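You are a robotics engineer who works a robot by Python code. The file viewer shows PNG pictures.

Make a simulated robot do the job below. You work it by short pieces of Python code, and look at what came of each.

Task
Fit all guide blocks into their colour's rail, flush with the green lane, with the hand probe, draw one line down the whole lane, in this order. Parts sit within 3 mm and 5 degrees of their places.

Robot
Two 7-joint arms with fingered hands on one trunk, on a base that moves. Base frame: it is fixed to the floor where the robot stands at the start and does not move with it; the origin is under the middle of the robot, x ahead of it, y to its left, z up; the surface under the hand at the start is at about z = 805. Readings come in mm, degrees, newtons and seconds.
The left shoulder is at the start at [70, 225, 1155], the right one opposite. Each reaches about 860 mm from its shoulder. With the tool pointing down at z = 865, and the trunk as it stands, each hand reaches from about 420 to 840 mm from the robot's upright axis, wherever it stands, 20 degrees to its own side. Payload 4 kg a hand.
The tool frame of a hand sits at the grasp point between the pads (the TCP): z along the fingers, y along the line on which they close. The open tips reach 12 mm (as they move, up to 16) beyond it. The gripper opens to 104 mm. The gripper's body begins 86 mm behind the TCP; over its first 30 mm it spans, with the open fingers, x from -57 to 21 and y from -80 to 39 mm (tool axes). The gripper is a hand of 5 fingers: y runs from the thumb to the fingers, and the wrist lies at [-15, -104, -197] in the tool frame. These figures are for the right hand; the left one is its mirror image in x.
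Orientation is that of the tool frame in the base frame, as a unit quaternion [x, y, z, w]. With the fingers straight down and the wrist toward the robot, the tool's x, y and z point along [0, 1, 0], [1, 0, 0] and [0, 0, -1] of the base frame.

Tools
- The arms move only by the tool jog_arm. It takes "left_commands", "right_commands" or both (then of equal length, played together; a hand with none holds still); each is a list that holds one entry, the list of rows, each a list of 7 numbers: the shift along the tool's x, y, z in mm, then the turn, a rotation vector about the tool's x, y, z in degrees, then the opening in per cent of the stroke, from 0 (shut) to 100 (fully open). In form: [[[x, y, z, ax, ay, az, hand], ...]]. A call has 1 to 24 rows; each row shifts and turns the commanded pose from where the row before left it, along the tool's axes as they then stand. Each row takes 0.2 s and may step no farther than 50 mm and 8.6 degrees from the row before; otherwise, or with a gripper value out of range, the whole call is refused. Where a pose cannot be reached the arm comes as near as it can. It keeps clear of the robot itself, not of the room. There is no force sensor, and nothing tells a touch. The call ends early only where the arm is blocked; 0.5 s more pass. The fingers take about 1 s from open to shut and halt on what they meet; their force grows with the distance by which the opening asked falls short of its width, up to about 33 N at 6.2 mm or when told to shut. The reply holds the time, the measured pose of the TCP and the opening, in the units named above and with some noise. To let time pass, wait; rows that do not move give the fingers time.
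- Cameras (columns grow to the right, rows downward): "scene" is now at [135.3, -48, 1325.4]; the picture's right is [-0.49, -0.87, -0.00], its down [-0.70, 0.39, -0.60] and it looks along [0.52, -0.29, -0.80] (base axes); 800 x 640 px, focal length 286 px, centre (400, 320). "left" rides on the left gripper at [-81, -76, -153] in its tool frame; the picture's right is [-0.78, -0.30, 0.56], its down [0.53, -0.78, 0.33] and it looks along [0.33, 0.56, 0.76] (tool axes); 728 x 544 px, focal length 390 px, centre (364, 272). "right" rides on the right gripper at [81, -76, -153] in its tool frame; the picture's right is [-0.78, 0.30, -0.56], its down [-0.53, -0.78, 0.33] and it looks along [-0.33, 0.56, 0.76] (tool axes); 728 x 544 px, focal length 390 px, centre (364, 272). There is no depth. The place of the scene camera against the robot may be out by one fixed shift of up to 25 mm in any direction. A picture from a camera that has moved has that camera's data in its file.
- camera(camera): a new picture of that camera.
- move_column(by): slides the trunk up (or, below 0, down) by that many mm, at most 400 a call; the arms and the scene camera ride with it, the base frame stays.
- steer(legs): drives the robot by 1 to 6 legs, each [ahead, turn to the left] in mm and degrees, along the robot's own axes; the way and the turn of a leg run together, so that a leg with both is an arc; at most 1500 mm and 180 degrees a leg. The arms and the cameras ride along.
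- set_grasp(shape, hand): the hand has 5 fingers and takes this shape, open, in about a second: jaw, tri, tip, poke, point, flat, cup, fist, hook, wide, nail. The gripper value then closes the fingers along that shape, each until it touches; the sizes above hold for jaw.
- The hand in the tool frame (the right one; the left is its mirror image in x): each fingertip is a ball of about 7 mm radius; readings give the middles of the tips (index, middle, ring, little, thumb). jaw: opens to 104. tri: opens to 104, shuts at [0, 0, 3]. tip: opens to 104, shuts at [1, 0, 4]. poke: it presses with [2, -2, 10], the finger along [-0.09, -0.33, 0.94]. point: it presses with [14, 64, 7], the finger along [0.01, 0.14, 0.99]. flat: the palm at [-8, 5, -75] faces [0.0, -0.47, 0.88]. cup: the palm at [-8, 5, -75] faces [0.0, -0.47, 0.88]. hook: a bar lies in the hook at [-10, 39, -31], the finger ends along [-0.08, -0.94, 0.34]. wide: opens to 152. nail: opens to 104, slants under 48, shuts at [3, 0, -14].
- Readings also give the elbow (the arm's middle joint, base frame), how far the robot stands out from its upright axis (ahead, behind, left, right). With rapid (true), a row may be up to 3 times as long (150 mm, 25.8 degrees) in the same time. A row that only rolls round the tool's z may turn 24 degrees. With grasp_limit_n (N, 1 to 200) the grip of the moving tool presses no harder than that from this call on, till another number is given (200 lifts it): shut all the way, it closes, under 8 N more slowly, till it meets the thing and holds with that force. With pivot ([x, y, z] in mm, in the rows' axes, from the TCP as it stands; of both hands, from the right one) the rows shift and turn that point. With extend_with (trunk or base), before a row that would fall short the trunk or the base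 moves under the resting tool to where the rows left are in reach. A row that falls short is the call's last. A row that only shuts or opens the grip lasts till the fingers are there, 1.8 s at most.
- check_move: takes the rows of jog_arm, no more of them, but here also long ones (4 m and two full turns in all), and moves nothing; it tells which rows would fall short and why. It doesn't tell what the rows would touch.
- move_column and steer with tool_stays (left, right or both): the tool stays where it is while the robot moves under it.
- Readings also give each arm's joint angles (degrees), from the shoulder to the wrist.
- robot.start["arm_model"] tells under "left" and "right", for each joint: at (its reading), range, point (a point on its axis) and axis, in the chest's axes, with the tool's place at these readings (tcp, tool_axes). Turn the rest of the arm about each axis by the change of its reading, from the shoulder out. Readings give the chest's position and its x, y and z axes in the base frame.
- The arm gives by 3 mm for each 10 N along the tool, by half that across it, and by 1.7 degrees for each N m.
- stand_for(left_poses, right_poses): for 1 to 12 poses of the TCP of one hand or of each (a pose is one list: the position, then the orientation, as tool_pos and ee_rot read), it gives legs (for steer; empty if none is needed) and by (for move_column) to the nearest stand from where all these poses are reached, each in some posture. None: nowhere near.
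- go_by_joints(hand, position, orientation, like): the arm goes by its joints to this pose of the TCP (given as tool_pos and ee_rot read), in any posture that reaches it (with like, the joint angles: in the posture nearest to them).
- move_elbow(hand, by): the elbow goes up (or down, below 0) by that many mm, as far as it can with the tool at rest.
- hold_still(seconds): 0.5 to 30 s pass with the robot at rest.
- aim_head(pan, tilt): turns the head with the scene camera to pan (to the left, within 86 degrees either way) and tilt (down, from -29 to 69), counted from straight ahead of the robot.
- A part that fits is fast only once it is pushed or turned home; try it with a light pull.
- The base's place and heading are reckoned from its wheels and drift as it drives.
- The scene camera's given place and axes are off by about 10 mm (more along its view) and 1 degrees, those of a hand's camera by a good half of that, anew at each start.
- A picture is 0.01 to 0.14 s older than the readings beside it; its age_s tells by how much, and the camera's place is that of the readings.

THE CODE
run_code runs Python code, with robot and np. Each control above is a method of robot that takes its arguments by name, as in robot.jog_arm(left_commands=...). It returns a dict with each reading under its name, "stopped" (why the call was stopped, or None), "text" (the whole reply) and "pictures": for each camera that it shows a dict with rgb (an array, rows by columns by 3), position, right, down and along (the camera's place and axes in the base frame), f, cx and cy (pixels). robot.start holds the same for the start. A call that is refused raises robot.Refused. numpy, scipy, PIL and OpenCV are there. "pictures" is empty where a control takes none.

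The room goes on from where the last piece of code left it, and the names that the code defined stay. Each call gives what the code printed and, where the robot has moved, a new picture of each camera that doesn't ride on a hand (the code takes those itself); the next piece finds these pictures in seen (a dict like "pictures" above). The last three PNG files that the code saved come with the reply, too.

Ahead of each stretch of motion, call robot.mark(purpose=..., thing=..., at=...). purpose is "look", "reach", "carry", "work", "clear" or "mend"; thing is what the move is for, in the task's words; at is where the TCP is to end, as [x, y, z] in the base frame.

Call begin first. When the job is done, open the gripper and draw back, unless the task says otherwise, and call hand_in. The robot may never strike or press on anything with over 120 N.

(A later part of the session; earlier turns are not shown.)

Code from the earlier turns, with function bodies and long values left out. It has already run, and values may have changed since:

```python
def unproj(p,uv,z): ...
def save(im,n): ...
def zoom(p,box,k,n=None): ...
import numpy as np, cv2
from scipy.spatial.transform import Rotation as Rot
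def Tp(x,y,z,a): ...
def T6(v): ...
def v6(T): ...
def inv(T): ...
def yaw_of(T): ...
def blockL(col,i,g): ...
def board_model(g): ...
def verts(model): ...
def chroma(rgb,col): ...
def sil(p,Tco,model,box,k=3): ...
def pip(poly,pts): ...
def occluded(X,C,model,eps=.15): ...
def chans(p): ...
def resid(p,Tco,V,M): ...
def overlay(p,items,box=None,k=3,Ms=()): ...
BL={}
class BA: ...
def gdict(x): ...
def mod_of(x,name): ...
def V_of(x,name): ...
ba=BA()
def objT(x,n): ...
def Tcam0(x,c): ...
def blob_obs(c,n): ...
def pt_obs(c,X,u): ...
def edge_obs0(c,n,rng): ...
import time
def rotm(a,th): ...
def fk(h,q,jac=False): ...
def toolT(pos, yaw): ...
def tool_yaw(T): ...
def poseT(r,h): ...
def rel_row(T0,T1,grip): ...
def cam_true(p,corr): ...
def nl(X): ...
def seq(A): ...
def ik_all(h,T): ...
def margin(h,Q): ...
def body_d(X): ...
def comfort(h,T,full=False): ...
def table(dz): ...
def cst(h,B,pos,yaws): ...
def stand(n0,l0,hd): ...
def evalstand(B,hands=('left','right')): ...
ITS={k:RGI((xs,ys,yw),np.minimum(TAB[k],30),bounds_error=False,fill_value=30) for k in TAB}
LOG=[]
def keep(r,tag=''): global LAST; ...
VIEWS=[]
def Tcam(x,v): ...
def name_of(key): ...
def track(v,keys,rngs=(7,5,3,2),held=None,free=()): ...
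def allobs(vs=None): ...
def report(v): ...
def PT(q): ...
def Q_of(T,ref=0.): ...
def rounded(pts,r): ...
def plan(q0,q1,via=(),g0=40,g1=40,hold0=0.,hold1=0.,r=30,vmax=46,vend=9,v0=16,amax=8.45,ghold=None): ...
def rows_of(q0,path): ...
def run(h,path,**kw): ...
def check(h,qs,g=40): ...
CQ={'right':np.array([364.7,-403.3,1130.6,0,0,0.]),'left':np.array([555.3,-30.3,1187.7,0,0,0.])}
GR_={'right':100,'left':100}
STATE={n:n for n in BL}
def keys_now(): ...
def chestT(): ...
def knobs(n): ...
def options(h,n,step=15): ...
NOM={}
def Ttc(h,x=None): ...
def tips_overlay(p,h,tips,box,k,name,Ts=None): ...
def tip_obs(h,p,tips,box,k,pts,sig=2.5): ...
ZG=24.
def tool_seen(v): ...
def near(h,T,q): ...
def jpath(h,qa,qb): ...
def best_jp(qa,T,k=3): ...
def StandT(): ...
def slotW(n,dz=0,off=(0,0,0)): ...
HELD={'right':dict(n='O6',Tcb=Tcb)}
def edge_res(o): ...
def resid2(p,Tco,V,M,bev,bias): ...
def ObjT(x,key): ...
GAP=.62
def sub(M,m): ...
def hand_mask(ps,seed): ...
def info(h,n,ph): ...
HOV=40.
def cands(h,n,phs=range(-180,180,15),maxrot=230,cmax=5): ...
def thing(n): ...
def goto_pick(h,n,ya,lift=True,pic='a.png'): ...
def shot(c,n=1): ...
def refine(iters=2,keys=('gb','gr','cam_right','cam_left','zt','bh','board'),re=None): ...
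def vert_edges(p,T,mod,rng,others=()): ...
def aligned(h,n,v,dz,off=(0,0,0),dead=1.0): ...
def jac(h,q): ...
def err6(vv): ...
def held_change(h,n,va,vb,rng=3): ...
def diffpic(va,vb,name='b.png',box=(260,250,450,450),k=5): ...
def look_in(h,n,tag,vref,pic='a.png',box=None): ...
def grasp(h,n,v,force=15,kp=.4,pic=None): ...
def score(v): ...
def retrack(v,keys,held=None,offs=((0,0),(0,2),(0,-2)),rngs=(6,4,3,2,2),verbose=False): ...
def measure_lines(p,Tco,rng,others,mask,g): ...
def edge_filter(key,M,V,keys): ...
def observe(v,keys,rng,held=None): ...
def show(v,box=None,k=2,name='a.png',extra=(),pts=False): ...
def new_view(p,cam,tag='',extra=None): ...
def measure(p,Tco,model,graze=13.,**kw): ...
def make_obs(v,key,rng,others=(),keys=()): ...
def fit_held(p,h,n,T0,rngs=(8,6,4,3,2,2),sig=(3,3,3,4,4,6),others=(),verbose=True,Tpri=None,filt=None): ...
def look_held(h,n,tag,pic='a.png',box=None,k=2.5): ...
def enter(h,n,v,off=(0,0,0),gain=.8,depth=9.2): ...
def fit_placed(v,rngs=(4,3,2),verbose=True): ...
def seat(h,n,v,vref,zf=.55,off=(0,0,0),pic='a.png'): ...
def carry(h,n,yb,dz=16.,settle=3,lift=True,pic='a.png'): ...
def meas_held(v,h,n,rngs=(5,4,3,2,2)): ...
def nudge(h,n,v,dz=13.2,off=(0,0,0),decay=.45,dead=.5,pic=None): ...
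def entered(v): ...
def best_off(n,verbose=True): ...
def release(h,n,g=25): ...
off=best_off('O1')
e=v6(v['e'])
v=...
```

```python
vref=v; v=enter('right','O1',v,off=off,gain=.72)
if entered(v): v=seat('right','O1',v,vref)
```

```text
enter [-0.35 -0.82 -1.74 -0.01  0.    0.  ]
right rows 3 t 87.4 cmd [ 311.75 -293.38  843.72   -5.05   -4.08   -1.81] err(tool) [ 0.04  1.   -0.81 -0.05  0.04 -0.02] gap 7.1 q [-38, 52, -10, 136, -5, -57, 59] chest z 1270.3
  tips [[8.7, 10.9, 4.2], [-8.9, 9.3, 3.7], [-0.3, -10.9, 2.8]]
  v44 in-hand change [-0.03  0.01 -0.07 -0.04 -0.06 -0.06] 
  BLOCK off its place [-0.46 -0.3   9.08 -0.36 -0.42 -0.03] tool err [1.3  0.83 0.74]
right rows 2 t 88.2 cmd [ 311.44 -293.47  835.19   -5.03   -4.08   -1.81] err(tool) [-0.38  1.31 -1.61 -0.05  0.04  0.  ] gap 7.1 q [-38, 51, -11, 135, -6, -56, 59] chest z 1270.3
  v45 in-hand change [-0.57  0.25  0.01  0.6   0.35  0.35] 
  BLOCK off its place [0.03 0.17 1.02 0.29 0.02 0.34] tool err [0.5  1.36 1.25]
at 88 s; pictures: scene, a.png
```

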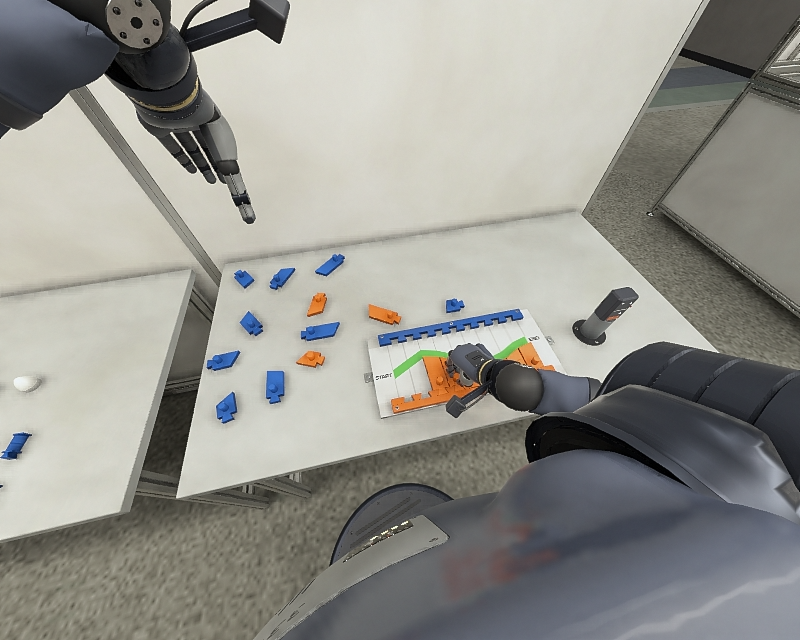

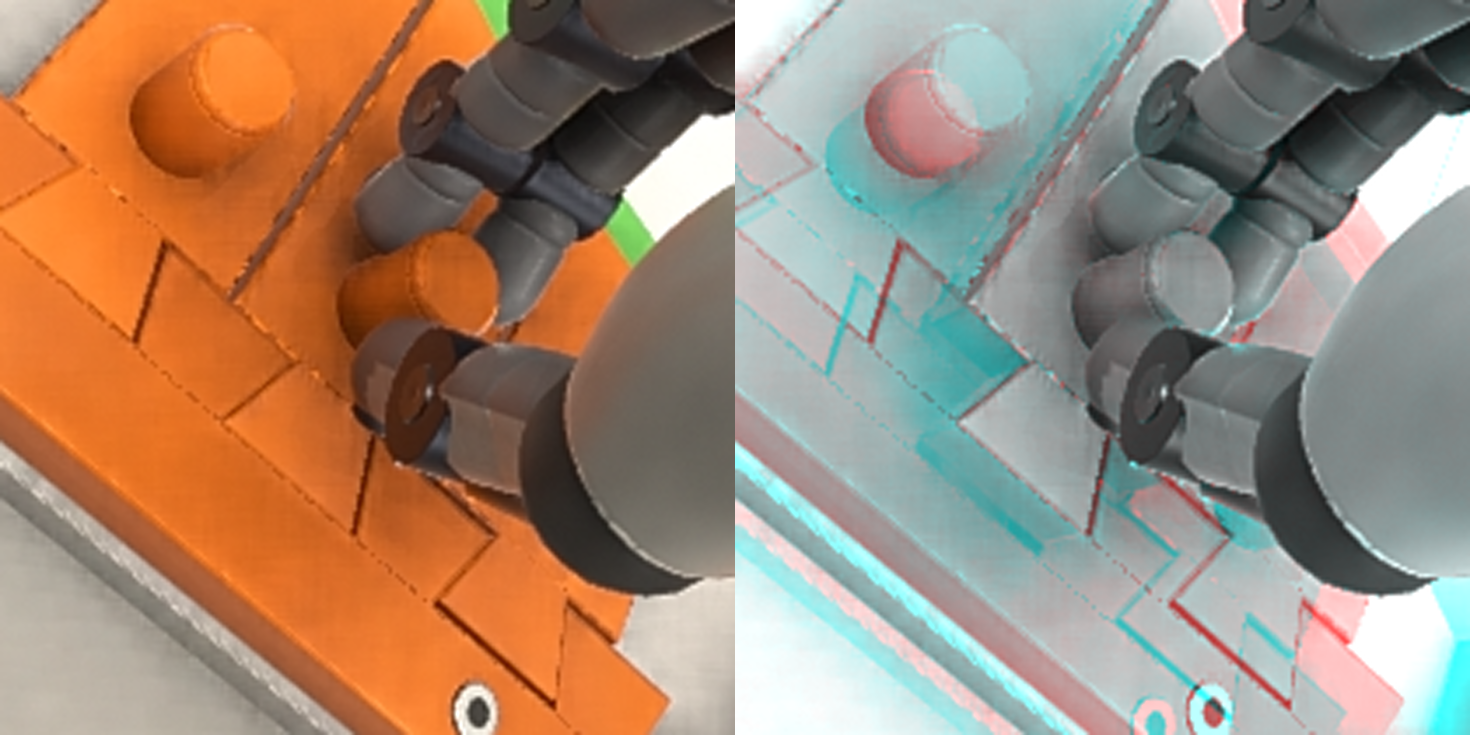

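```python
def carry(h,n,yb,dz=16.,settle=3,lift=True,pic='a.png',sag=0.):
    q0=CQ[h]; K=Tp(-15.4,0,20,0); Tcb=HELD[h]['Tcb']; Ttb=Ttc(h)@Tcb@K@T6([0,0,0,0,-sag,0])@inv(K); S=inv(StandT())@slotW(n,dz,(-GAP,0,0))
    q1=Q_of(S@inv(Ttb),yb)
    if not sag: q1[4:]=0
    Tk=PT(q1)@Ttb; q1[:3]+=S[:3,3]-Tk[:3,3]
    zt=q1[2]-dz+46
    path=plan(q0,q1,via=([np.r_[q0[:2],zt]] if lift else [])+[np.r_[q1[:2],zt]],g0=0,g1=0,hold0=30 if lift else 0,hold1=24,r=18,vend=6,v0=18)
    path+=[(q1,0)]*(settle if len(path)+settle<=24 or len(path)>24 else 24-len(path))
    robot.mark(purpose='carry',thing=thing(n),at=[float(a) for a in q1[:3]-[0,0,dz]])
    r=run(h,path); print('  elbow',r[h+'_elbow'])
    v=look_held(h,n,'over slot',pic=pic); fit_placed(v)
    track(v,keys_now(),(2,),held=v['held']); v['e']=inv(slotW(n,0,(-GAP,0,0)))@Tcam(ba.x,v)@v['Tcb']; return v
def good_view(v):
    o=[o for o in v['obs'] if o['n']=='board']
    return bool(o) and 1.48*np.median(np.abs(o[0]['f'](ba.x)))<.33 and ba.sd[v['key']][:3].max()<.4 and np.abs(ba.x[v['key']][3:]).max()<.25
def fit_in(h,n,v):
    """from above the slot to seated; returns the last view and whether it is seated"""
    global vref
    off=best_off(n)
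    for k in range(3):
        e=v6(v['e'])-[0,off[1],0,0,0,off[2]]
        if not good_view(v) or np.abs(e[:2]).max()>5 or np.abs(e[3:]).max()>6.5: print('STOP: odd view'); return v,False
        if k>0 and np.abs(e[:2]).max()<1.25 and np.abs(e[3:5]).max()<1.4 and abs(e[5])<.7: break
        if k==2: print('STOP: not settling'); return v,False
        v=nudge(h,n,v,13.3,off=off,dead=.4,decay=.45 if k==0 else 0)
    vref=v; v=enter(h,n,v,off=off,gain=.8)
    if not entered(v): print('STOP: not entered'); return v,False
    v=seat(h,n,v,vref,off=off,pic='b.png'); e=v6(v['e'])
    return v,e[2]<1.8
release('right','O1')
v=goto_pick('right','O2',61,pic=None)
vg=grasp('right','O2',v)
v=carry('right','O2',-5,pic='c.png')
v,ok=fit_in('right','O2',v); print(ok)
```

```text
right rows 1 t 89.7 cmd [ 311.44 -293.47  835.19   -5.03   -4.08   -1.81] err(tool) [-0.46  1.41 -1.4  -0.05  0.04  0.  ] gap 25.8 q [-38, 51, -11, 135, -6, -56, 59] chest z 1270.3
right rows 10 t 92.3 cmd [542.07 -12.5  865.62  61.     0.     0.  ] err(tool) [-1.26 -0.56  1.02  0.    0.    0.07] gap 38.2 q [40, 20, -52, 86, 52, -62, -17] chest z 1270.0
v46 right hover O2 [-0.27  0.1   0.34 -0.01  0.   -0.14] O2:81/0.12 O3:82/0.12 B3:32/0.16 B5:83/0.14 B6:95/0.19 B7:97/0.19 B8:136/0.15
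  tool seen - cmd [-0.4  -1.3   0.37  0.04  0.06 -0.01]
right rows 4 t 94.4 cmd [542.53 -12.34 825.47  61.     0.     0.  ] err(tool) [-1.72 -0.26 -0.63  0.08 -0.14  0.07] gap 10.4 q [38, 19, -52, 81, 52, -58, -20] chest z 1270.0
  tips [[9.5, 11.8, 4.6], [-9.5, 10.4, 2.9], [0.4, -11.7, 3.0]]
v47 right grasp O2 [-0.4   0.19 -0.04  0.08  0.02 -0.07] O3:80/0.22 B5:89/0.27 B6:105/0.15 B7:80/0.22 B8:150/0.16
  held n 183 res 0.09 inl 176 d [-1.32  0.63 -0.    0.09  0.09 -0.47] sd [0.11 0.11 0.21 0.3  0.29 0.12] maxe 0.7
  knob foot in tool [-0.01  1.85 24.32] sz 0.22 tool err [ 0.09 -1.2   0.47]
right rows 16 t 98.4 cmd [ 289.87 -368.9   851.06   -4.16    0.      0.  ] err(tool) [-3.34  2.37 -3.44  0.07 -0.25  0.13] gap 9.1 q [-32, 99, -34, 134, -19, -44, 116] chest z 1269.6
  elbow [105.5, -552.1, 1296.3]
  held n 143 res 0.15 inl 140 d [-0.12  0.03  0.05 -1.51 -1.97  0.08] sd [0.14 0.15 0.28 0.46 0.45 0.16] maxe 1.2
v48 right over slot [-0.43  0.77  0.13  0.15  0.04 -0.14] board:864/0.13 lines:80/0.16 O1p:25/0.77 O5p:31/0.17 O7p:44/0.21 O9p:63/0.36 B9:59/0.17
  BLOCK off its place [-0.23  1.16 18.65 -1.1  -1.9   0.06] tool err [ 0.33 -1.68  2.16 -0.26  0.09 -0.02] view sd [0.12 0.11 0.06]
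  placed O1p [ 0.28 -0.21  0.28] O5p [ 0.03  0.48 -0.69] O7p [-0.93  0.09 -0.39] O9p [ 0.13 -0.57  0.67]
  aim y -0.05 turn 0.20 least margin 0.36 [(1, array([-0.77, -0.48,  0.92])), (-1, array([-1.55,  0.09, -0.39]))]
  nudge [-0.22  0.98 -5.04  0.13 -1.32 -1.  ]
right rows 2 t 99.1 cmd [ 289.65 -367.91  846.02   -4.03   -1.32   -1.  ] err(tool) [-1.59 -1.12 -0.98 -0.01  0.08  0.11] gap 9.1 q [-33, 97, -34, 133, -21, -46, 114] chest z 1269.6
  held n 110 res 0.14 inl 105 d [-0.25 -0.08 -0.04 -0.62 -2.09  0.02] sd [0.15 0.15 0.28 0.51 0.48 0.18] maxe 1.0
v49 right at slot [-0.83 -0.68  0.75 -0.03  0.02 -0.02] board:910/0.11 lines:79/0.17 O1p:26/0.14 O5p:33/0.19 O7p:35/0.13 O9p:64/0.37 B9:59/0.18
  BLOCK off its place [ 0.52  0.3  12.07  0.12 -0.55  0.03] tool err [-0.51 -1.11  1.03  0.1   0.02 -0.12] view sd [0.13 0.1  0.06]
  enter [0.49 0.18 0.28 0.17 0.   0.  ]
right rows 3 t 100.1 cmd [ 290.14 -367.73  843.09   -3.85   -1.32   -1.  ] err(tool) [-0.42 -0.06 -2.7  -0.01  0.07  0.28] gap 9.6 q [-33, 96, -34, 133, -20, -46, 112] chest z 1269.6
  tips [[8.0, 10.6, 2.7], [-9.8, 9.8, 2.7], [-0.2, -11.8, 1.7]]
  v50 in-hand change [-0.05  0.41  0.1   0.55 -0.36  0.94] 
  BLOCK off its place [-0.17 -0.37  9.56  0.7  -0.93  1.  ] tool err [ 0.18 -0.03  1.23]
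right rows 2 t 100.8 cmd [ 289.95 -368.03  834.09   -4.41   -1.32   -1.  ] err(tool) [ 0.11  1.59 -2.08 -0.01  0.09 -0.28] gap 9.6 q [-33, 93, -33, 131, -20, -45, 110] chest z 1269.7
  v51 in-hand change [-0.06  0.62  0.17  0.33  0.42  1.07] 
  BLOCK off its place [-1.5   0.4   0.59  0.47 -0.1   1.08] tool err [ 1.19 -0.62  1.42]
True
at 101 s; pictures: scene, c.png, a.png, b.png
```

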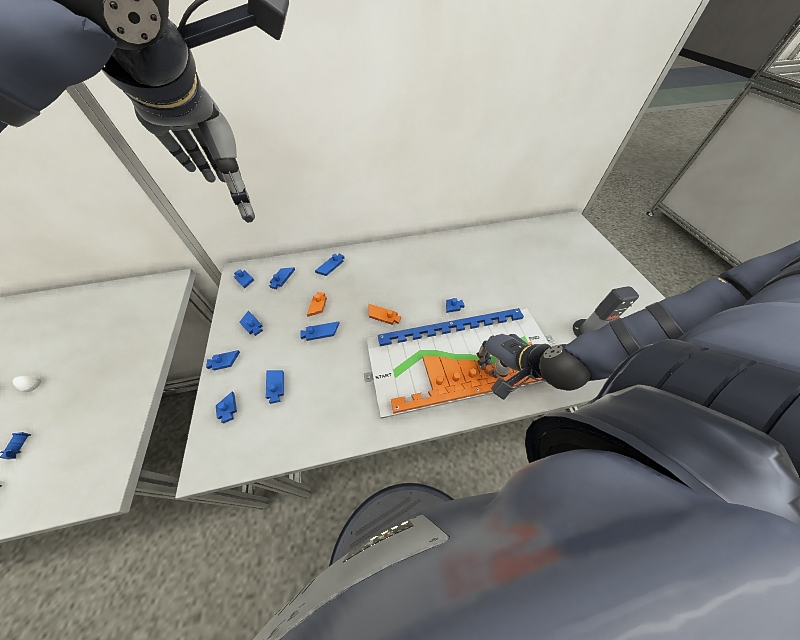

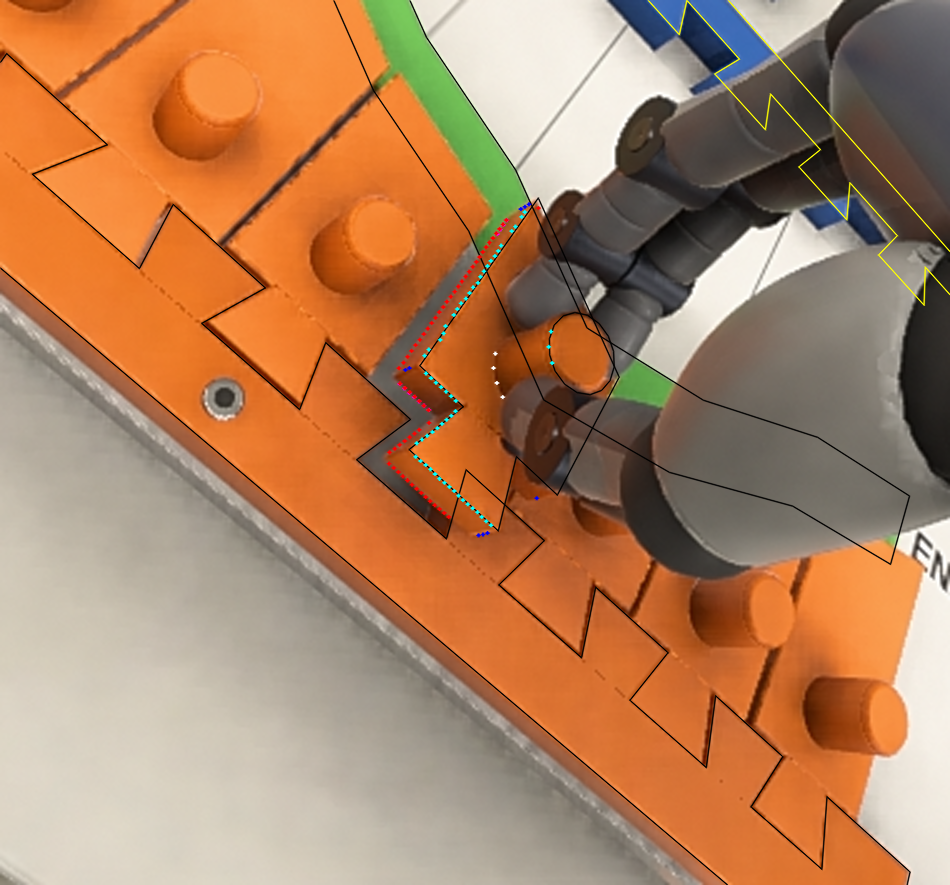

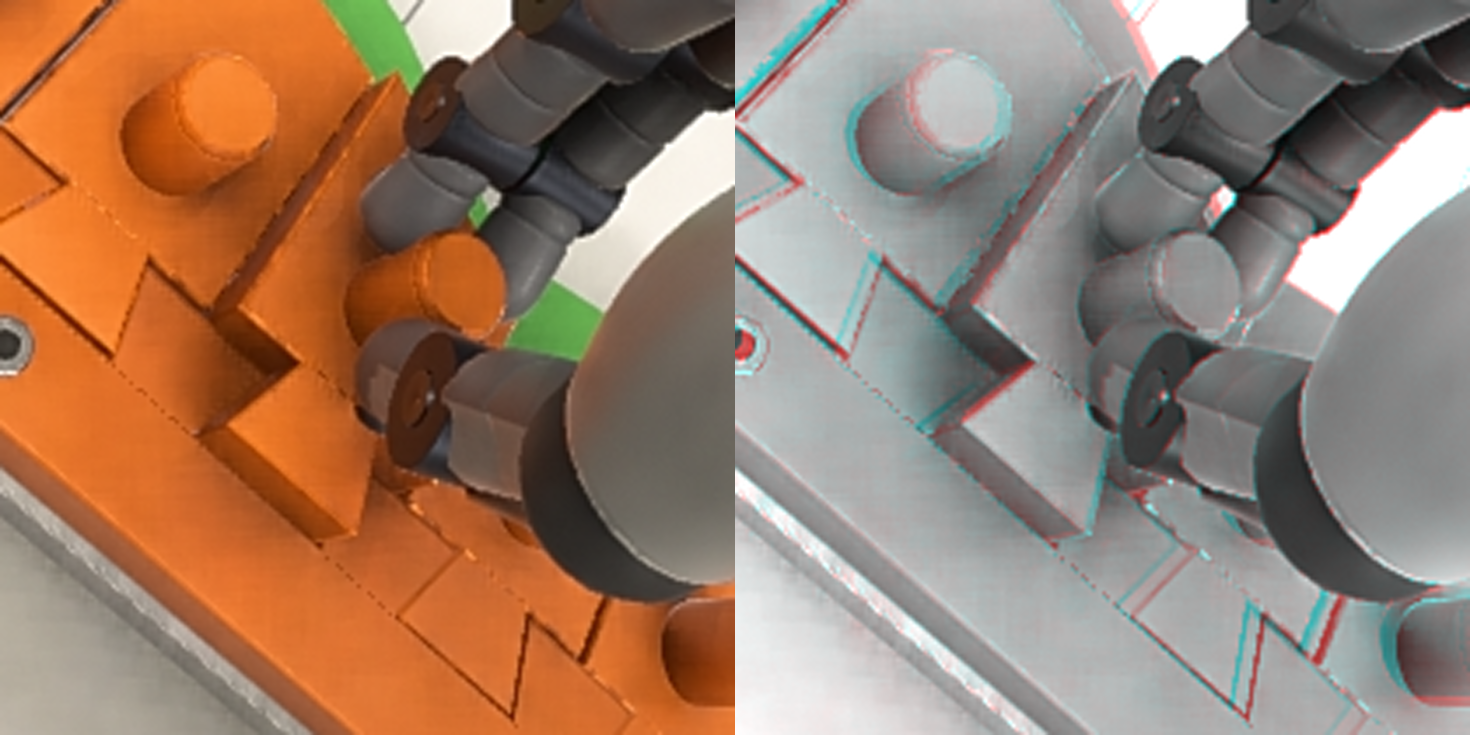

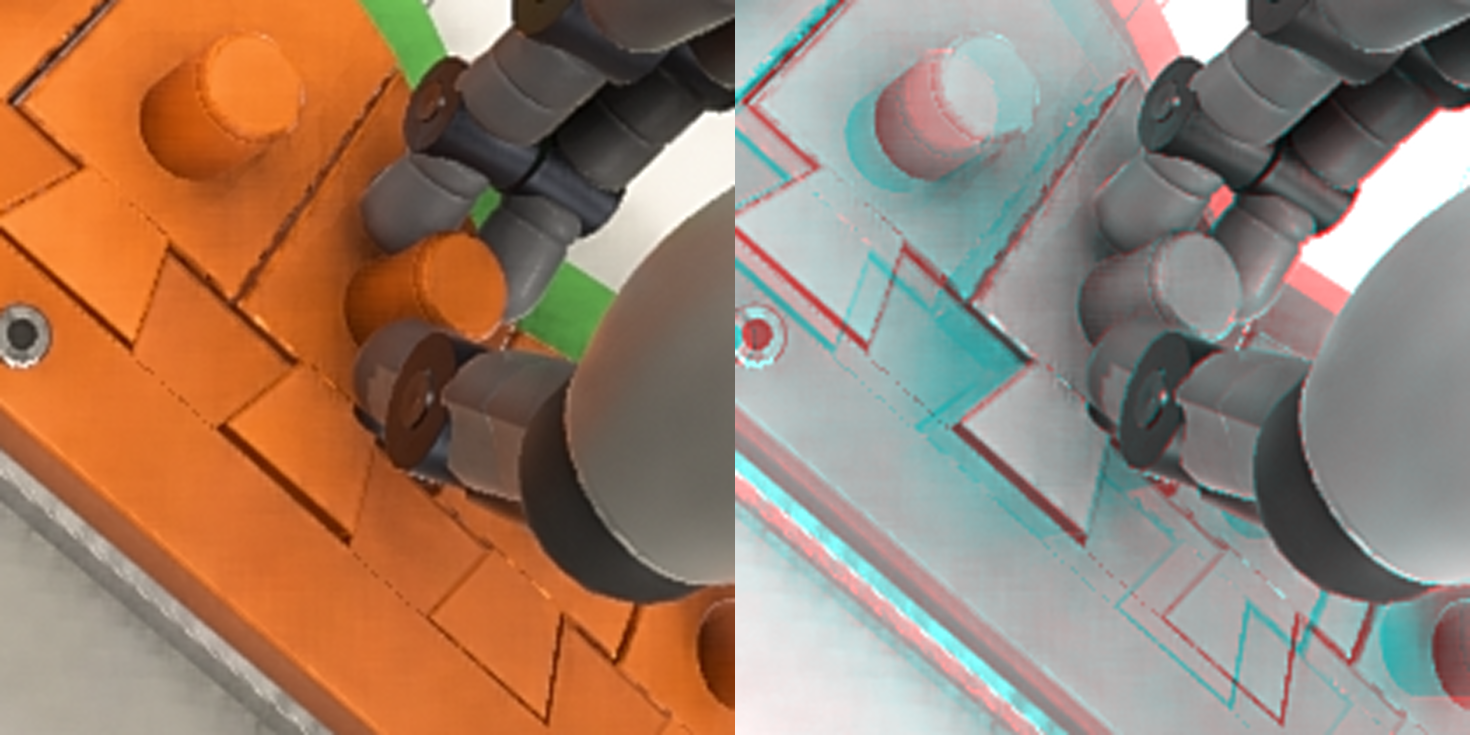

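```python
def joint_target(h,T,qa,sel=None,k=3):
    Q,E,L,_=ik_all(h,inv(chestT())@T); sg=-1 if h=='right' else 1
    m=(Q[:,1]<65)&(Q[:,1]>5)&(Q[:,5]*np.sign(qa[5])>0)&(margin(h,Q)[:,[0,1,2,4,5,6]].min(1)>15)&(E[:,2]<-60)
    Ls=sorted([(jpath(h,qa,q),q.round(),e.round()) for q,e in zip(Q[m],E[m])],key=lambda a:a[0][0])
    for a in Ls[:k]: print('   ',*a)
    return Ls
def by_joints(h,q,like):
    T=PT(q); r=keep(robot.go_by_joints(hand=h,position=[float(a) for a in T[:3,3]],orientation=[float(a) for a in Rot.from_matrix(T[:3,:3]).as_quat()],like=[float(a) for a in like]))
    CQ[h]=q.copy(); print('by joints',r['stopped'],r['clock'],r[h+'_tool_pos'],r[h+'_joint angles']); return r
def hover_look(h,n,pic=None):
    v=new_view(shot(h,2),h,'hover '+n,dict(cq=CQ[h].copy())); track(v,keys_now(),(9,7,5,3))
    for rng in (4,3,2): ba.solve(free=[v['key'],n],obs=observe(v,keys_now(),rng)+[o for o in allobs(VIEWS[:-1]) if o['n']==n],iters=3)
    report(v); print('  tool err',err6(v)[:3])
    if pic: show(v,None,1.5,pic)
    return v
Ta,Tb=knobs('O4'); qa=np.r_[Ta[:2,3],Ta[2,3]+ZG+HOV+8,52,0,0]
Ls=joint_target('right',PT(qa),np.array(LAST['right_joint angles'])+[0,6,0,4,0,0,0],k=8)
```

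```text
[ 92. 776.  17. 281.] [ 69.  55. -95.  86.  98. -33. -31.] [ 263. -482.  -76.]
    [ 96. 783.  17. 276.] [ 60.  54. -82.  86.  92. -39. -30.] [ 252. -482. -101.]
    [101. 789.  17. 273.] [ 52.  53. -70.  86.  87. -44. -30.] [ 242. -478. -125.]
    [106. 795.  18. 271.] [ 45.  51. -59.  86.  82. -49. -31.] [ 233. -471. -149.]
    [112. 801.  19. 271.] [ 39.  48. -48.  86.  77. -54. -32.] [ 225. -461. -172.]
    [117. 806.  20. 272.] [ 34.  45. -39.  86.  73. -59. -33.] [ 218. -447. -195.]
    [121. 812.  20. 274.] [ 30.  40. -31.  86.  68. -64. -35.] [ 213. -431. -215.]
    [126. 817.  21. 276.] [ 27.  36. -23.  86.  64. -69. -38.] [ 209. -413. -234.]
at 101 s; pictures: none, as the robot has not moved
```

```python
print(cands('right','O4',[-180,-172,-165],maxrot=185))
release('right','O2')
v=goto_pick('right','O4',50,pic=None)
print(LAST['right_elbow'])
```

```text
[(-180, 39, -17, 100, 0.5, 0.26), (-172, 47, -9, 108, 0.5, 0.25), (-165, 54, -2, 115, 0.5, 0.25)]
right rows 1 t 102.3 cmd [ 289.95 -368.03  834.09   -4.41   -1.32   -1.  ] err(tool) [ 0.15  1.98 -1.67 -0.01  0.09 -0.28] gap 27.9 q [-33, 93, -33, 131, -20, -45, 110] chest z 1269.6
!! [ 26.71 -55.24 -14.28  -0.27  -0.75  10.57] clock: 104.8
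left_tool_pos: [555.9, -31.3, 1242.6]
left_ee_rot: [0.707, 0.707, 0.001, -0.001]
left_finger_gap: 103.9
left_shape: jaw
left_fingertips: [[-5.2, 58.1, 2.3], [11.5, 58.6, 3.9], [28.3, 59.2, 0.3], [43.1, 56.6, -19.0], [0.4, -59.4, 1.7]]
left_joint angles: [103.8, 12.1, -76.7, 89.9, -112.9, 97.5, -106.4]
left_elbow: [389.4, 274.4, 1351.8]
right_tool_pos: [505.1, -271.7, 879.9]
right_ee_rot: [0.427, 0.904, 0.0, 0.007]
right_finger_gap: 40.4
right_shape: tri
right_fingertips: [[9.4, 27.1, 3.1], [-9.8, 26.2, 3.7], [-25.7, -7.3, -55.5], [-36.0, -8.0, -61.7], [-0.1, -27.0, 2.4]]
right_joint angles: [-66.1, 142.3, 10.4, 103.8, -64.8, -12.4, 171.7]
right_elbow: [319.1, -422.7, 1357.1]
right hand out of reach, approached as far as the arm can: row 7 (row 7: joint 1, 7 at its end (1 is at the shoulder); short by 37.0 mm and 6.0 degrees)
right joints allow a turn about the tool's z of: [0.0, 0.0]
trunk travel left (down, up): [-765.0, 175.0]
robot x, y, heading: [1.5, 0.9, 0.1]
stands out: [631.0, 270.0, 340.0, 501.0]
chest position: [-0.2, -1.3, 1269.6]
chest axes: [[1.0, -0.0001, 0.0002], [0.0001, 1.0, 0.0008], [-0.0002, -0.0008, 1.0]]
head pan, tilt: [-29.3, 53.4]
Traceback (most recent call last):
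  File "code68", line 4, in <module>
    v=goto_pick('right','O4',50,pic=None)
  File "code33", line 12, in goto_pick
    run(h,plan(q0,qa,via=via,g0=GR_[h],g1=38,hold0=20 if lift else 0,r=20,vend=14,v0=20))
    ~~~^^^^^^^^^^^^^^^^^^^^^^^^^^^^^^^^^^^^^^^^^^^^^^^^^^^^^^^^^^^^^^^^^^^^^^^^^^^^^^^^^^
RuntimeError: move fell short
at 105 s; pictures: scene
```

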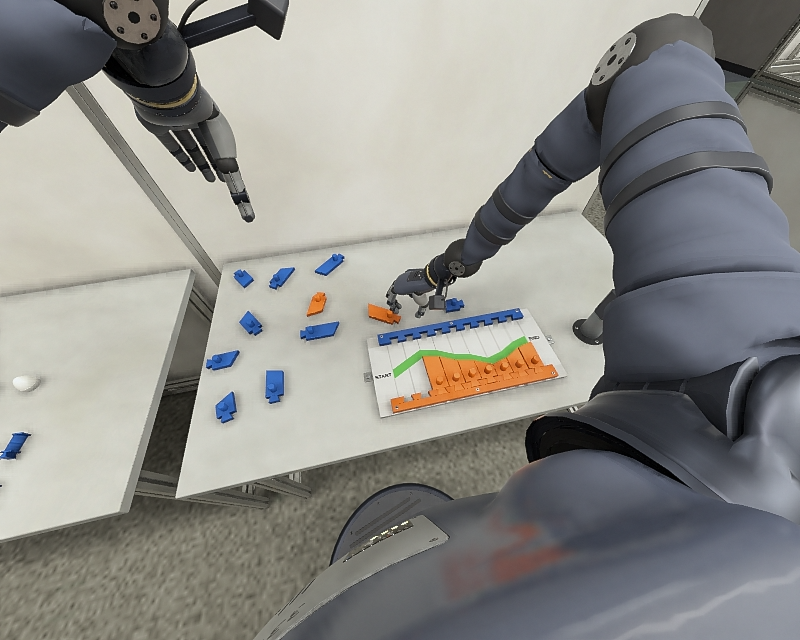

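```python
CQ['right']=Q_of(poseT(LAST,'right'),40); GR_['right']=38; qn=np.array(LAST['right_joint angles']); out=[]
Ci=inv(chestT())
for x in (280,340,400):
  for y in (-360,-430,-500):
    for z in (900,950,1000):
      for yw_ in (0,30,60):
        r=ik_all('right',Ci@toolT([x,y,z],yw_))
        if r is None: continue
        Q,E=r[:2]; m=(Q[:,1]<68)&(Q[:,1]>10)&(Q[:,5]<0)&(margin('right',Q)[:,[0,1,2,4,5,6]].min(1)>12)&(Q[:,3]<141)&(E[:,2]<-60)&(Q[:,0]<20)
        for q in Q[m][::2]: out.append((jpath('right',qn,q),(x,y,z,yw_),q.round()))
out=[o for o in out if o[0][1]>=872]; out.sort(key=lambda o:o[0][0])
for o in out[:10]: print(*o)
def cam_of(v):
    T=Tcam(ba.x,v); q=dict(v['p']); q.update(position=T[:3,3],right=T[:3,0],down=T[:3,1],along=T[:3,2]); return q
c23=cam_of(VIEWS[23])
for uv in [(495,0),(620,235),(500,436),(600,436),(535,535)]: print(uv,unproj(c23,np.array(uv,float),0).round())
save(VIEWS[23]['p']['rgb'],'a.png'); save(VIEWS[29]['p']['rgb'],'b.png'); save(VIEWS[16]['p']['rgb'],'c.png')
```

```text
[ 85. 883.  18. 328.] (340, -360, 900, 0) [-52.  65.  20. 135.  28. -49.  45.]
[108. 883.  24. 325.] (340, -360, 950, 0) [-49.  58.  30. 141.  40. -60.  35.]
[123. 883.  21. 312.] (340, -360, 950, 30) [-51.  60.  37. 132.  71. -53. -11.]
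[123. 883.  22. 261.] (340, -430, 900, 0) [-51.  53.  32. 127.  47. -49.  17.]
[125. 883.  24. 305.] (340, -360, 900, 0) [-43.  52.  19. 135.  32. -56.  30.]
[127. 883.  20. 299.] (340, -360, 900, 30) [-48.  60.  25. 127.  66. -45. -13.]
[131. 883.  25. 265.] (340, -430, 950, 0) [-52.  53.  42. 131.  54. -57.  15.]
[132. 883.  24. 321.] (340, -360, 1000, 30) [-51.  61.  47. 135.  77. -60.  -9.]
[132. 883.  23. 237.] (400, -500, 900, 0) [-46.  67.  29. 109.  62. -41.  10.]
[134. 883.  24. 238.] (400, -500, 950, 0) [-51.  67.  41. 113.  66. -48.  10.]
(495, 0) [-2945. -1549.    -0.]
(620, 235) [-2591.   340.     0.]
(500, 436) [-585.  299.    0.]
(600, 436) [-1106.   750.     0.]
(535, 535) [-467.  613.    0.]
at 105 s; pictures: a.png, b.png, c.png
```

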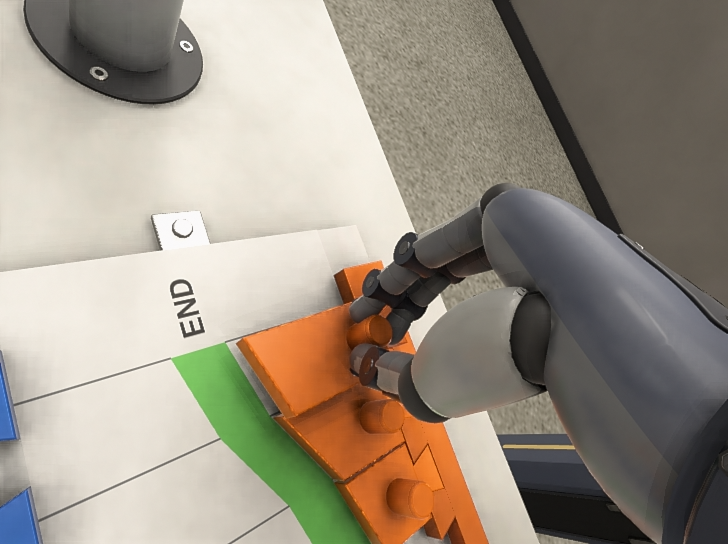

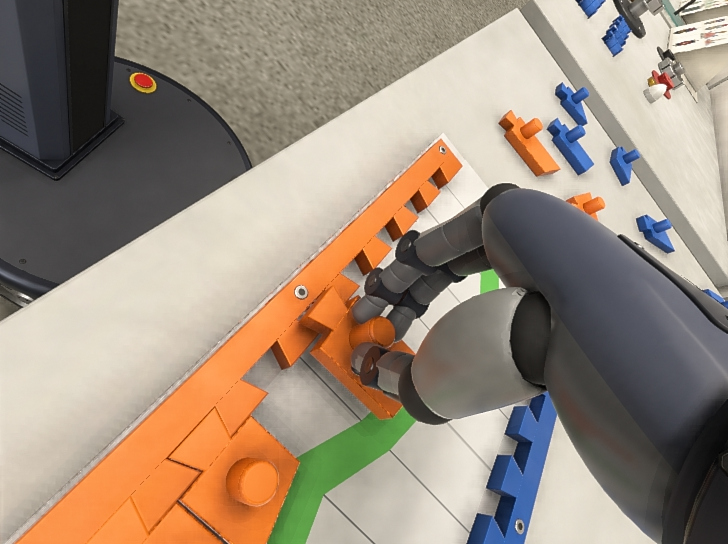

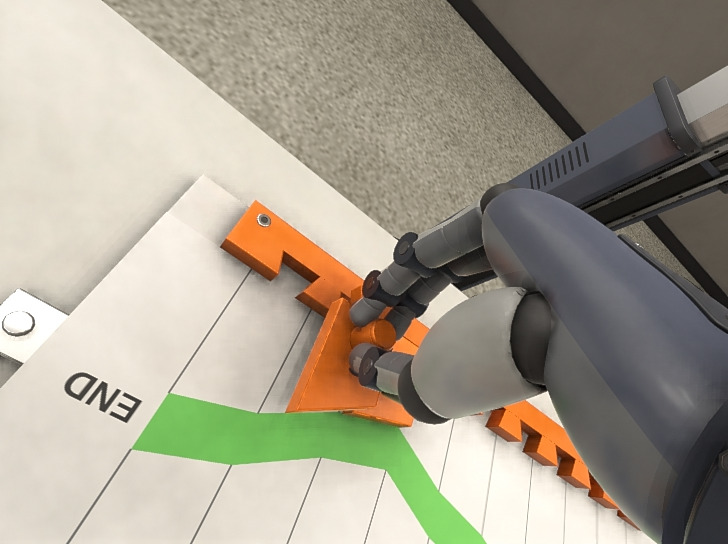

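```python
qp=np.array([330,-430,970,15,0,0.]); Q,E=ik_all('right',Ci@PT(qp))[:2]
m=(Q[:,1]<68)&(Q[:,1]>10)&(Q[:,5]<0)&(margin('right',Q)[:,[0,1,2,4,5,6]].min(1)>14)&(E[:,2]<-60)&(Q[:,0]<20)
Ls=sorted([(jpath('right',qn,q),q.round()) for q in Q[m]],key=lambda a:a[0][0]); print(Ls[:3])
like=Ls[0][1]; assert Ls[0][0][0]<170 and Ls[0][0][1]>872 and Ls[0][0][3]>220
robot.mark(purpose='clear',thing='orange guide block',at=[330.,-430.,970.])
by_joints('right',qp,like)
KN={}
for n in BL:
    if STATE[n]==n:
        Ta,Tb=knobs(n); KN[n]=(Ta[:2,3],yaw_of(Ta),Tb[:2,3],yaw_of(Tb))
IT=ITS[100]; res=[]
for n0 in (50,70,90):
    for l0 in (-40,-10,20):
        for hd in (-40,-35,-30,-25,-20,-15):
            o=evalstand(stand(n0,l0,hd),('left',)); res.append((sum(min(v[0],15) for v in o.values()),n0,l0,hd,o))
res.sort(key=lambda r:r[0])
for r in res[:8]: print(round(r[0],1),r[1:4],' '.join(f"{n}:{v[0]:.1f}/{v[2]:.0f}" for n,v in r[4].items()))
c29=cam_of(VIEWS[29])
for z in (150,200,250): print(z,[unproj(c29,np.array(u,float),z)[:2].round().tolist() for u in [(55,180),(122,120),(248,165),(30,295)]])
```

```text
[(array([165., 883.,  28., 249.]), array([-48.,  49.,  47., 129.,  70., -64., -10.])), (array([190., 883.,  32., 238.]), array([-41.,  44.,  46., 129.,  69., -70., -13.])), (array([213., 883.,  36., 226.]), array([-34.,  40.,  45., 129.,  67., -77., -16.]))]
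by joints None 110.1 [330.9, -430.1, 970.8] [-46.8, 47.8, 47.1, 129.1, 70.1, -64.5, -10.8]
4.3 (70, 20, -35) O3:0.2/30 O4:0.2/30 B1:0.6/-30 B2:0.7/-120 B3:0.7/15 B4:0.4/0 B5:0.3/-150 B6:0.2/-150 B7:0.5/8 B8:0.5/15 B9:0.1/-15
4.7 (90, -10, -30) O3:0.3/30 O4:0.3/30 B1:0.6/-30 B2:0.5/-135 B3:0.6/8 B4:0.5/0 B5:0.3/-142 B6:0.3/-142 B7:0.6/15 B8:0.7/15 B9:0.1/-15
4.9 (90, -40, -30) O3:0.3/30 O4:0.3/30 B1:0.5/-15 B2:0.3/-135 B3:0.6/8 B4:0.8/0 B5:0.3/-150 B6:0.3/-142 B7:0.7/8 B8:0.6/22 B9:0.1/-15
5.3 (50, 20, -35) O3:0.2/30 O4:0.2/30 B1:1.1/-22 B2:0.8/-120 B3:1.1/15 B4:0.5/8 B5:0.2/-150 B6:0.2/-150 B7:0.4/8 B8:0.4/15 B9:0.0/-8
5.3 (50, -10, -35) O3:0.2/30 O4:0.2/30 B1:1.0/-15 B2:0.6/-128 B3:1.0/22 B4:0.9/15 B5:0.2/-150 B6:0.2/-150 B7:0.4/8 B8:0.4/15 B9:0.0/-8
5.4 (90, 20, -30) O3:0.3/30 O4:0.3/30 B1:0.9/-38 B2:0.7/-120 B3:1.0/8 B4:0.4/0 B5:0.3/-142 B6:0.3/-142 B7:0.5/15 B8:0.8/15 B9:0.1/-8
5.5 (70, -40, -30) O3:0.3/30 O4:0.3/38 B1:1.1/-15 B2:0.3/-135 B3:0.7/15 B4:0.9/22 B5:0.3/-142 B6:0.3/-142 B7:0.6/8 B8:0.6/22 B9:0.0/-15
5.7 (70, -10, -30) O3:0.3/30 O4:0.3/30 B1:1.0/-22 B2:0.6/-120 B3:1.2/22 B4:0.6/0 B5:0.3/-142 B6:0.3/-142 B7:0.5/15 B8:0.6/15 B9:0.1/-8
150 [[-96.0, -41.0], [-99.0, 164.0], [165.0, 269.0], [11.0, -248.0]]
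200 [[-78.0, -63.0], [-80.0, 130.0], [169.0, 229.0], [23.0, -258.0]]
250 [[-59.0, -85.0], [-61.0, 96.0], [172.0, 189.0], [36.0, -268.0]]
at 110 s; pictures: scene
```

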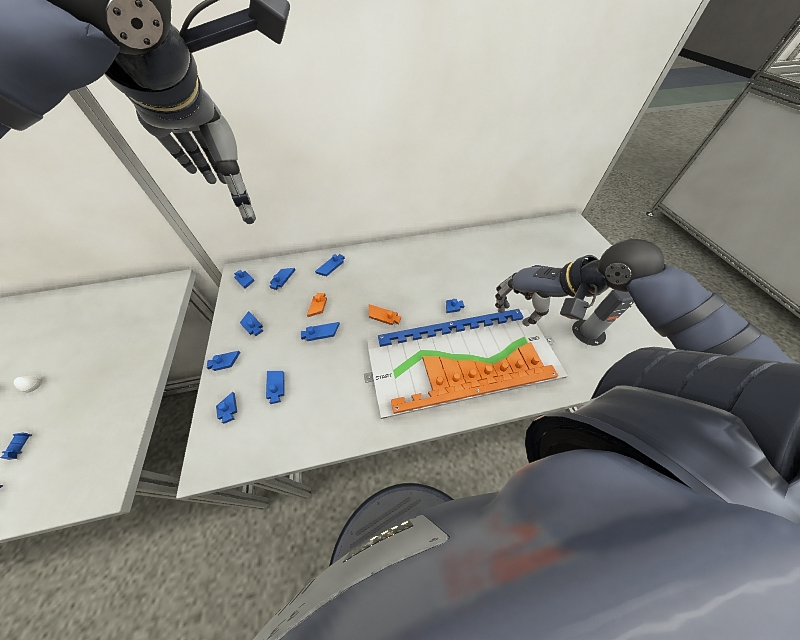

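```python
def baseT(r): a=r['robot x, y, heading']; return Tp(a[0],a[1],0,a[2])
vs=new_view(shot('scene',3),'scene','before drive'); track(vs,keys_now(),(4,3,2)); report(vs)
B_old=baseT(LAST); Ta,_=knobs('O4')
robot.mark(purpose='reach',thing='orange guide block',at=[float(Ta[0,3]),float(Ta[1,3]),826.])
r=keep(robot.steer(legs=[[82,-48.5]])); print(r['stopped'],r['clock'],r['robot x, y, heading'],r['chest position'],r['chest axes'])
for h in CQ:
    CQ[h]=Q_of(baseT(r)@inv(B_old)@PT(CQ[h]),CQ[h][3]-48); print(h,CQ[h],Q_of(poseT(r,h),CQ[h][3]))
r=keep(robot.set_grasp(shape='tri',hand='left')); print(r['left_fingertips'])
STAND=1; ba.add('stand1',np.zeros(3),np.array([10,10,1.5]))
P2={c:shot(c,3) for c in ['scene','left','right']}
save(P2['left']['rgb'],'a.png'); save(P2['right']['rgb'],'b.png')
```

```text
v52 scene before drive [ 0.01  0.1  -0.   -0.01  0.    0.01] board:136/0.17 O3:18/0.13 O4:20/0.34 O5p:16/0.17 O6p:12/0.24 O8p:12/0.20 O9p:15/0.49 B1:17/0.20 B2:18/0.17 B3:19/0.10 B4:21/0.09 B5:28/0.08 B6:24/0.12 B7:20/0.19 B8:23/0.19 B9:15/0.13
None 113.3 [73.2, -33.1, -48.9] [74.3, -34.9, 1270.2] [[0.6585, -0.7526, -0.0003], [0.7526, 0.6585, 0.0001], [0.0001, -0.0003, 1.0]]
right [ -36.49 -563.72  970.    -34.      0.      0.  ] [ -32.5  -565.7   970.1   -34.05   -0.15   -0.21]
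left [ 412.98 -471.53 1242.7   -49.      0.      0.  ] [ 416.8  -472.   1243.2   -48.78    0.      0.  ]
[[-8.5, 58.1, 3.0], [8.8, 58.4, 4.7], [24.9, -5.8, -53.3], [37.6, -8.6, -57.0], [0.1, -60.6, 2.3]]
at 114 s; pictures: scene, a.png, b.png
```

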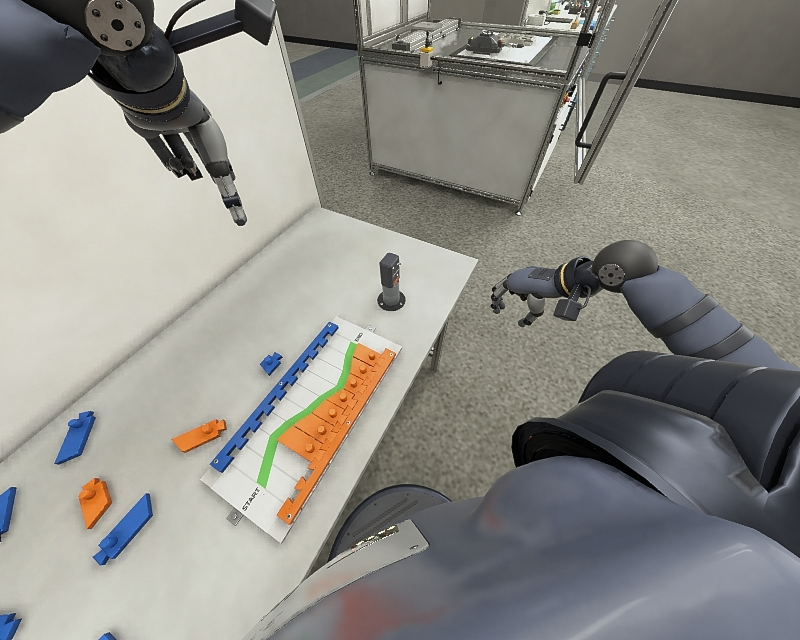

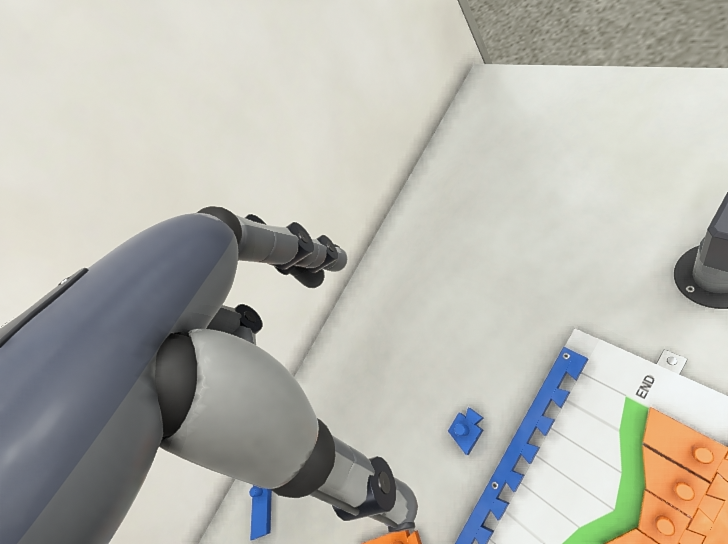

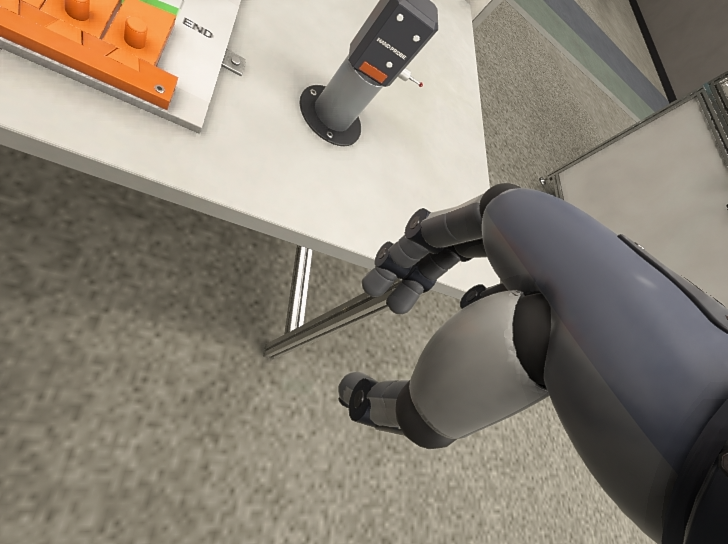

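```python
vs2={c:new_view(P2[c],c,'stand1') for c in P2}
for rng in (9,7,5,4,3,2):
    ob=[o for c in vs2 for o in observe(vs2[c],keys_now(),rng)]
    ba.solve(free=['stand1']+([vs2[c]['key'] for c in vs2] if rng<6 else []),obs=ob,iters=3)
print(ba.x['stand1'])
for c in vs2: report(vs2[c])
t0=time.time(); refine(iters=1,keys=('gb','gr','cam_right','cam_left','cam_scene','stand1','zt','zp','board')); print(time.time()-t0)
for c in vs2: report(vs2[c])
for h in CQ:
    qs=[Q_of(poseT(r_,h),CQ[h][3]) for _,r_ in LOG[-2:]]+[Q_of(vs2[h]['Trep']@inv(NOM[h]),CQ[h][3]),Q_of(inv(StandT())@tool_seen(vs2[h]),CQ[h][3])]
    print(h,np.array(qs)); CQ[h]=np.mean(qs,0); CQ[h][4:]=0
show(vs2['scene'],(0,240,460,640),3,'a.png')
zoom(P2['right'],(280,0,460,160),7,'b.png'); zoom(P2['scene'],(360,240,430,320),12,'c.png');
```

```text
[-7.66 -2.74 -0.42]
v53 scene stand1 [ 0.92 -0.3   0.09  0.03  0.07  0.01] board:198/0.12 O3:55/0.21 O4:36/0.12 O5p:15/0.34 O9p:15/0.30 B2:26/0.35 B3:58/0.28 B6:71/0.11 B9:18/0.19
v54 left stand1 [-4.22  2.95  4.3  -0.02 -0.08  0.12] board:156/0.20 lines:90/0.24 O5p:26/0.13 B3:53/0.33 B9:33/0.22
v55 right stand1 [-1.58 -4.01 -1.6   0.19 -0.19  0.1 ] board:272/0.23 O5p:29/0.96
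gb [38.77 14.93 23.7  14.05 10.77 15.34  7.82 18.77 -1.72] [0.04 0.12 0.11 0.03 0.05 0.03 0.03 0.06 0.04]
gr [ 74.03  11.75  29.76 199.92  16.22  24.86  13.82  12.08] [0.02 0.02 0.02 0.02 0.04 0.05 0.01 0.02]
cam_right [-3.97  3.61 -2.36 -0.06 -0.46 -0.12] [0.47 0.33 0.66 0.03 0.02 0.04]
cam_left [ 2.94 -2.78  7.84  0.82  0.33 -0.18] [0.7  0.69 0.89 0.08 0.07 0.07]
cam_scene [  2.08   0.76 -15.08  -0.6   -0.65   0.2 ] [0.55 0.64 0.76 0.03 0.04 0.04]
stand1 [-7.45 -2.51 -0.42] [0.57 0.67 0.05]
zt [801.19] [0.84]
zp [0.94] [0.05]
board [ 358.85 -347.5   -16.75] [0.17 0.17 0.05]
11.02337384223938
v53 scene stand1 [ 0.72 -0.24  0.1   0.03  0.06  0.  ] board:198/0.10 O3:55/0.20 O4:36/0.13 O5p:15/0.32 O9p:17/0.33 B2:25/0.23 B3:58/0.23 B6:71/0.08 B9:18/0.16
v54 left stand1 [-3.04  1.9   2.46 -0.02 -0.05  0.1 ] board:156/0.11 lines:90/0.29 O5p:27/0.11 B3:53/0.25 B9:33/0.26
v55 right stand1 [-1.54 -3.83 -1.61  0.18 -0.19  0.1 ] board:272/0.22 O5p:29/0.93
right [[ -32.5  -565.7   970.1   -34.05   -0.15   -0.21]
 [ -32.7  -565.6   970.1   -34.05   -0.15   -0.21]
 [ -32.95 -565.41  969.54  -33.97   -0.09   -0.01]
 [ -28.77 -562.69  970.92  -33.88   -0.17    0.24]]
left [[ 416.8  -472.   1243.2   -48.78    0.      0.  ]
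 [ 416.5  -471.7  1243.2   -48.78    0.      0.  ]
 [ 416.   -470.86 1242.82  -48.79   -0.11    0.05]
 [ 419.86 -468.61 1242.1   -48.83   -0.1     0.15]]
at 114 s; pictures: a.png, b.png, c.png
```

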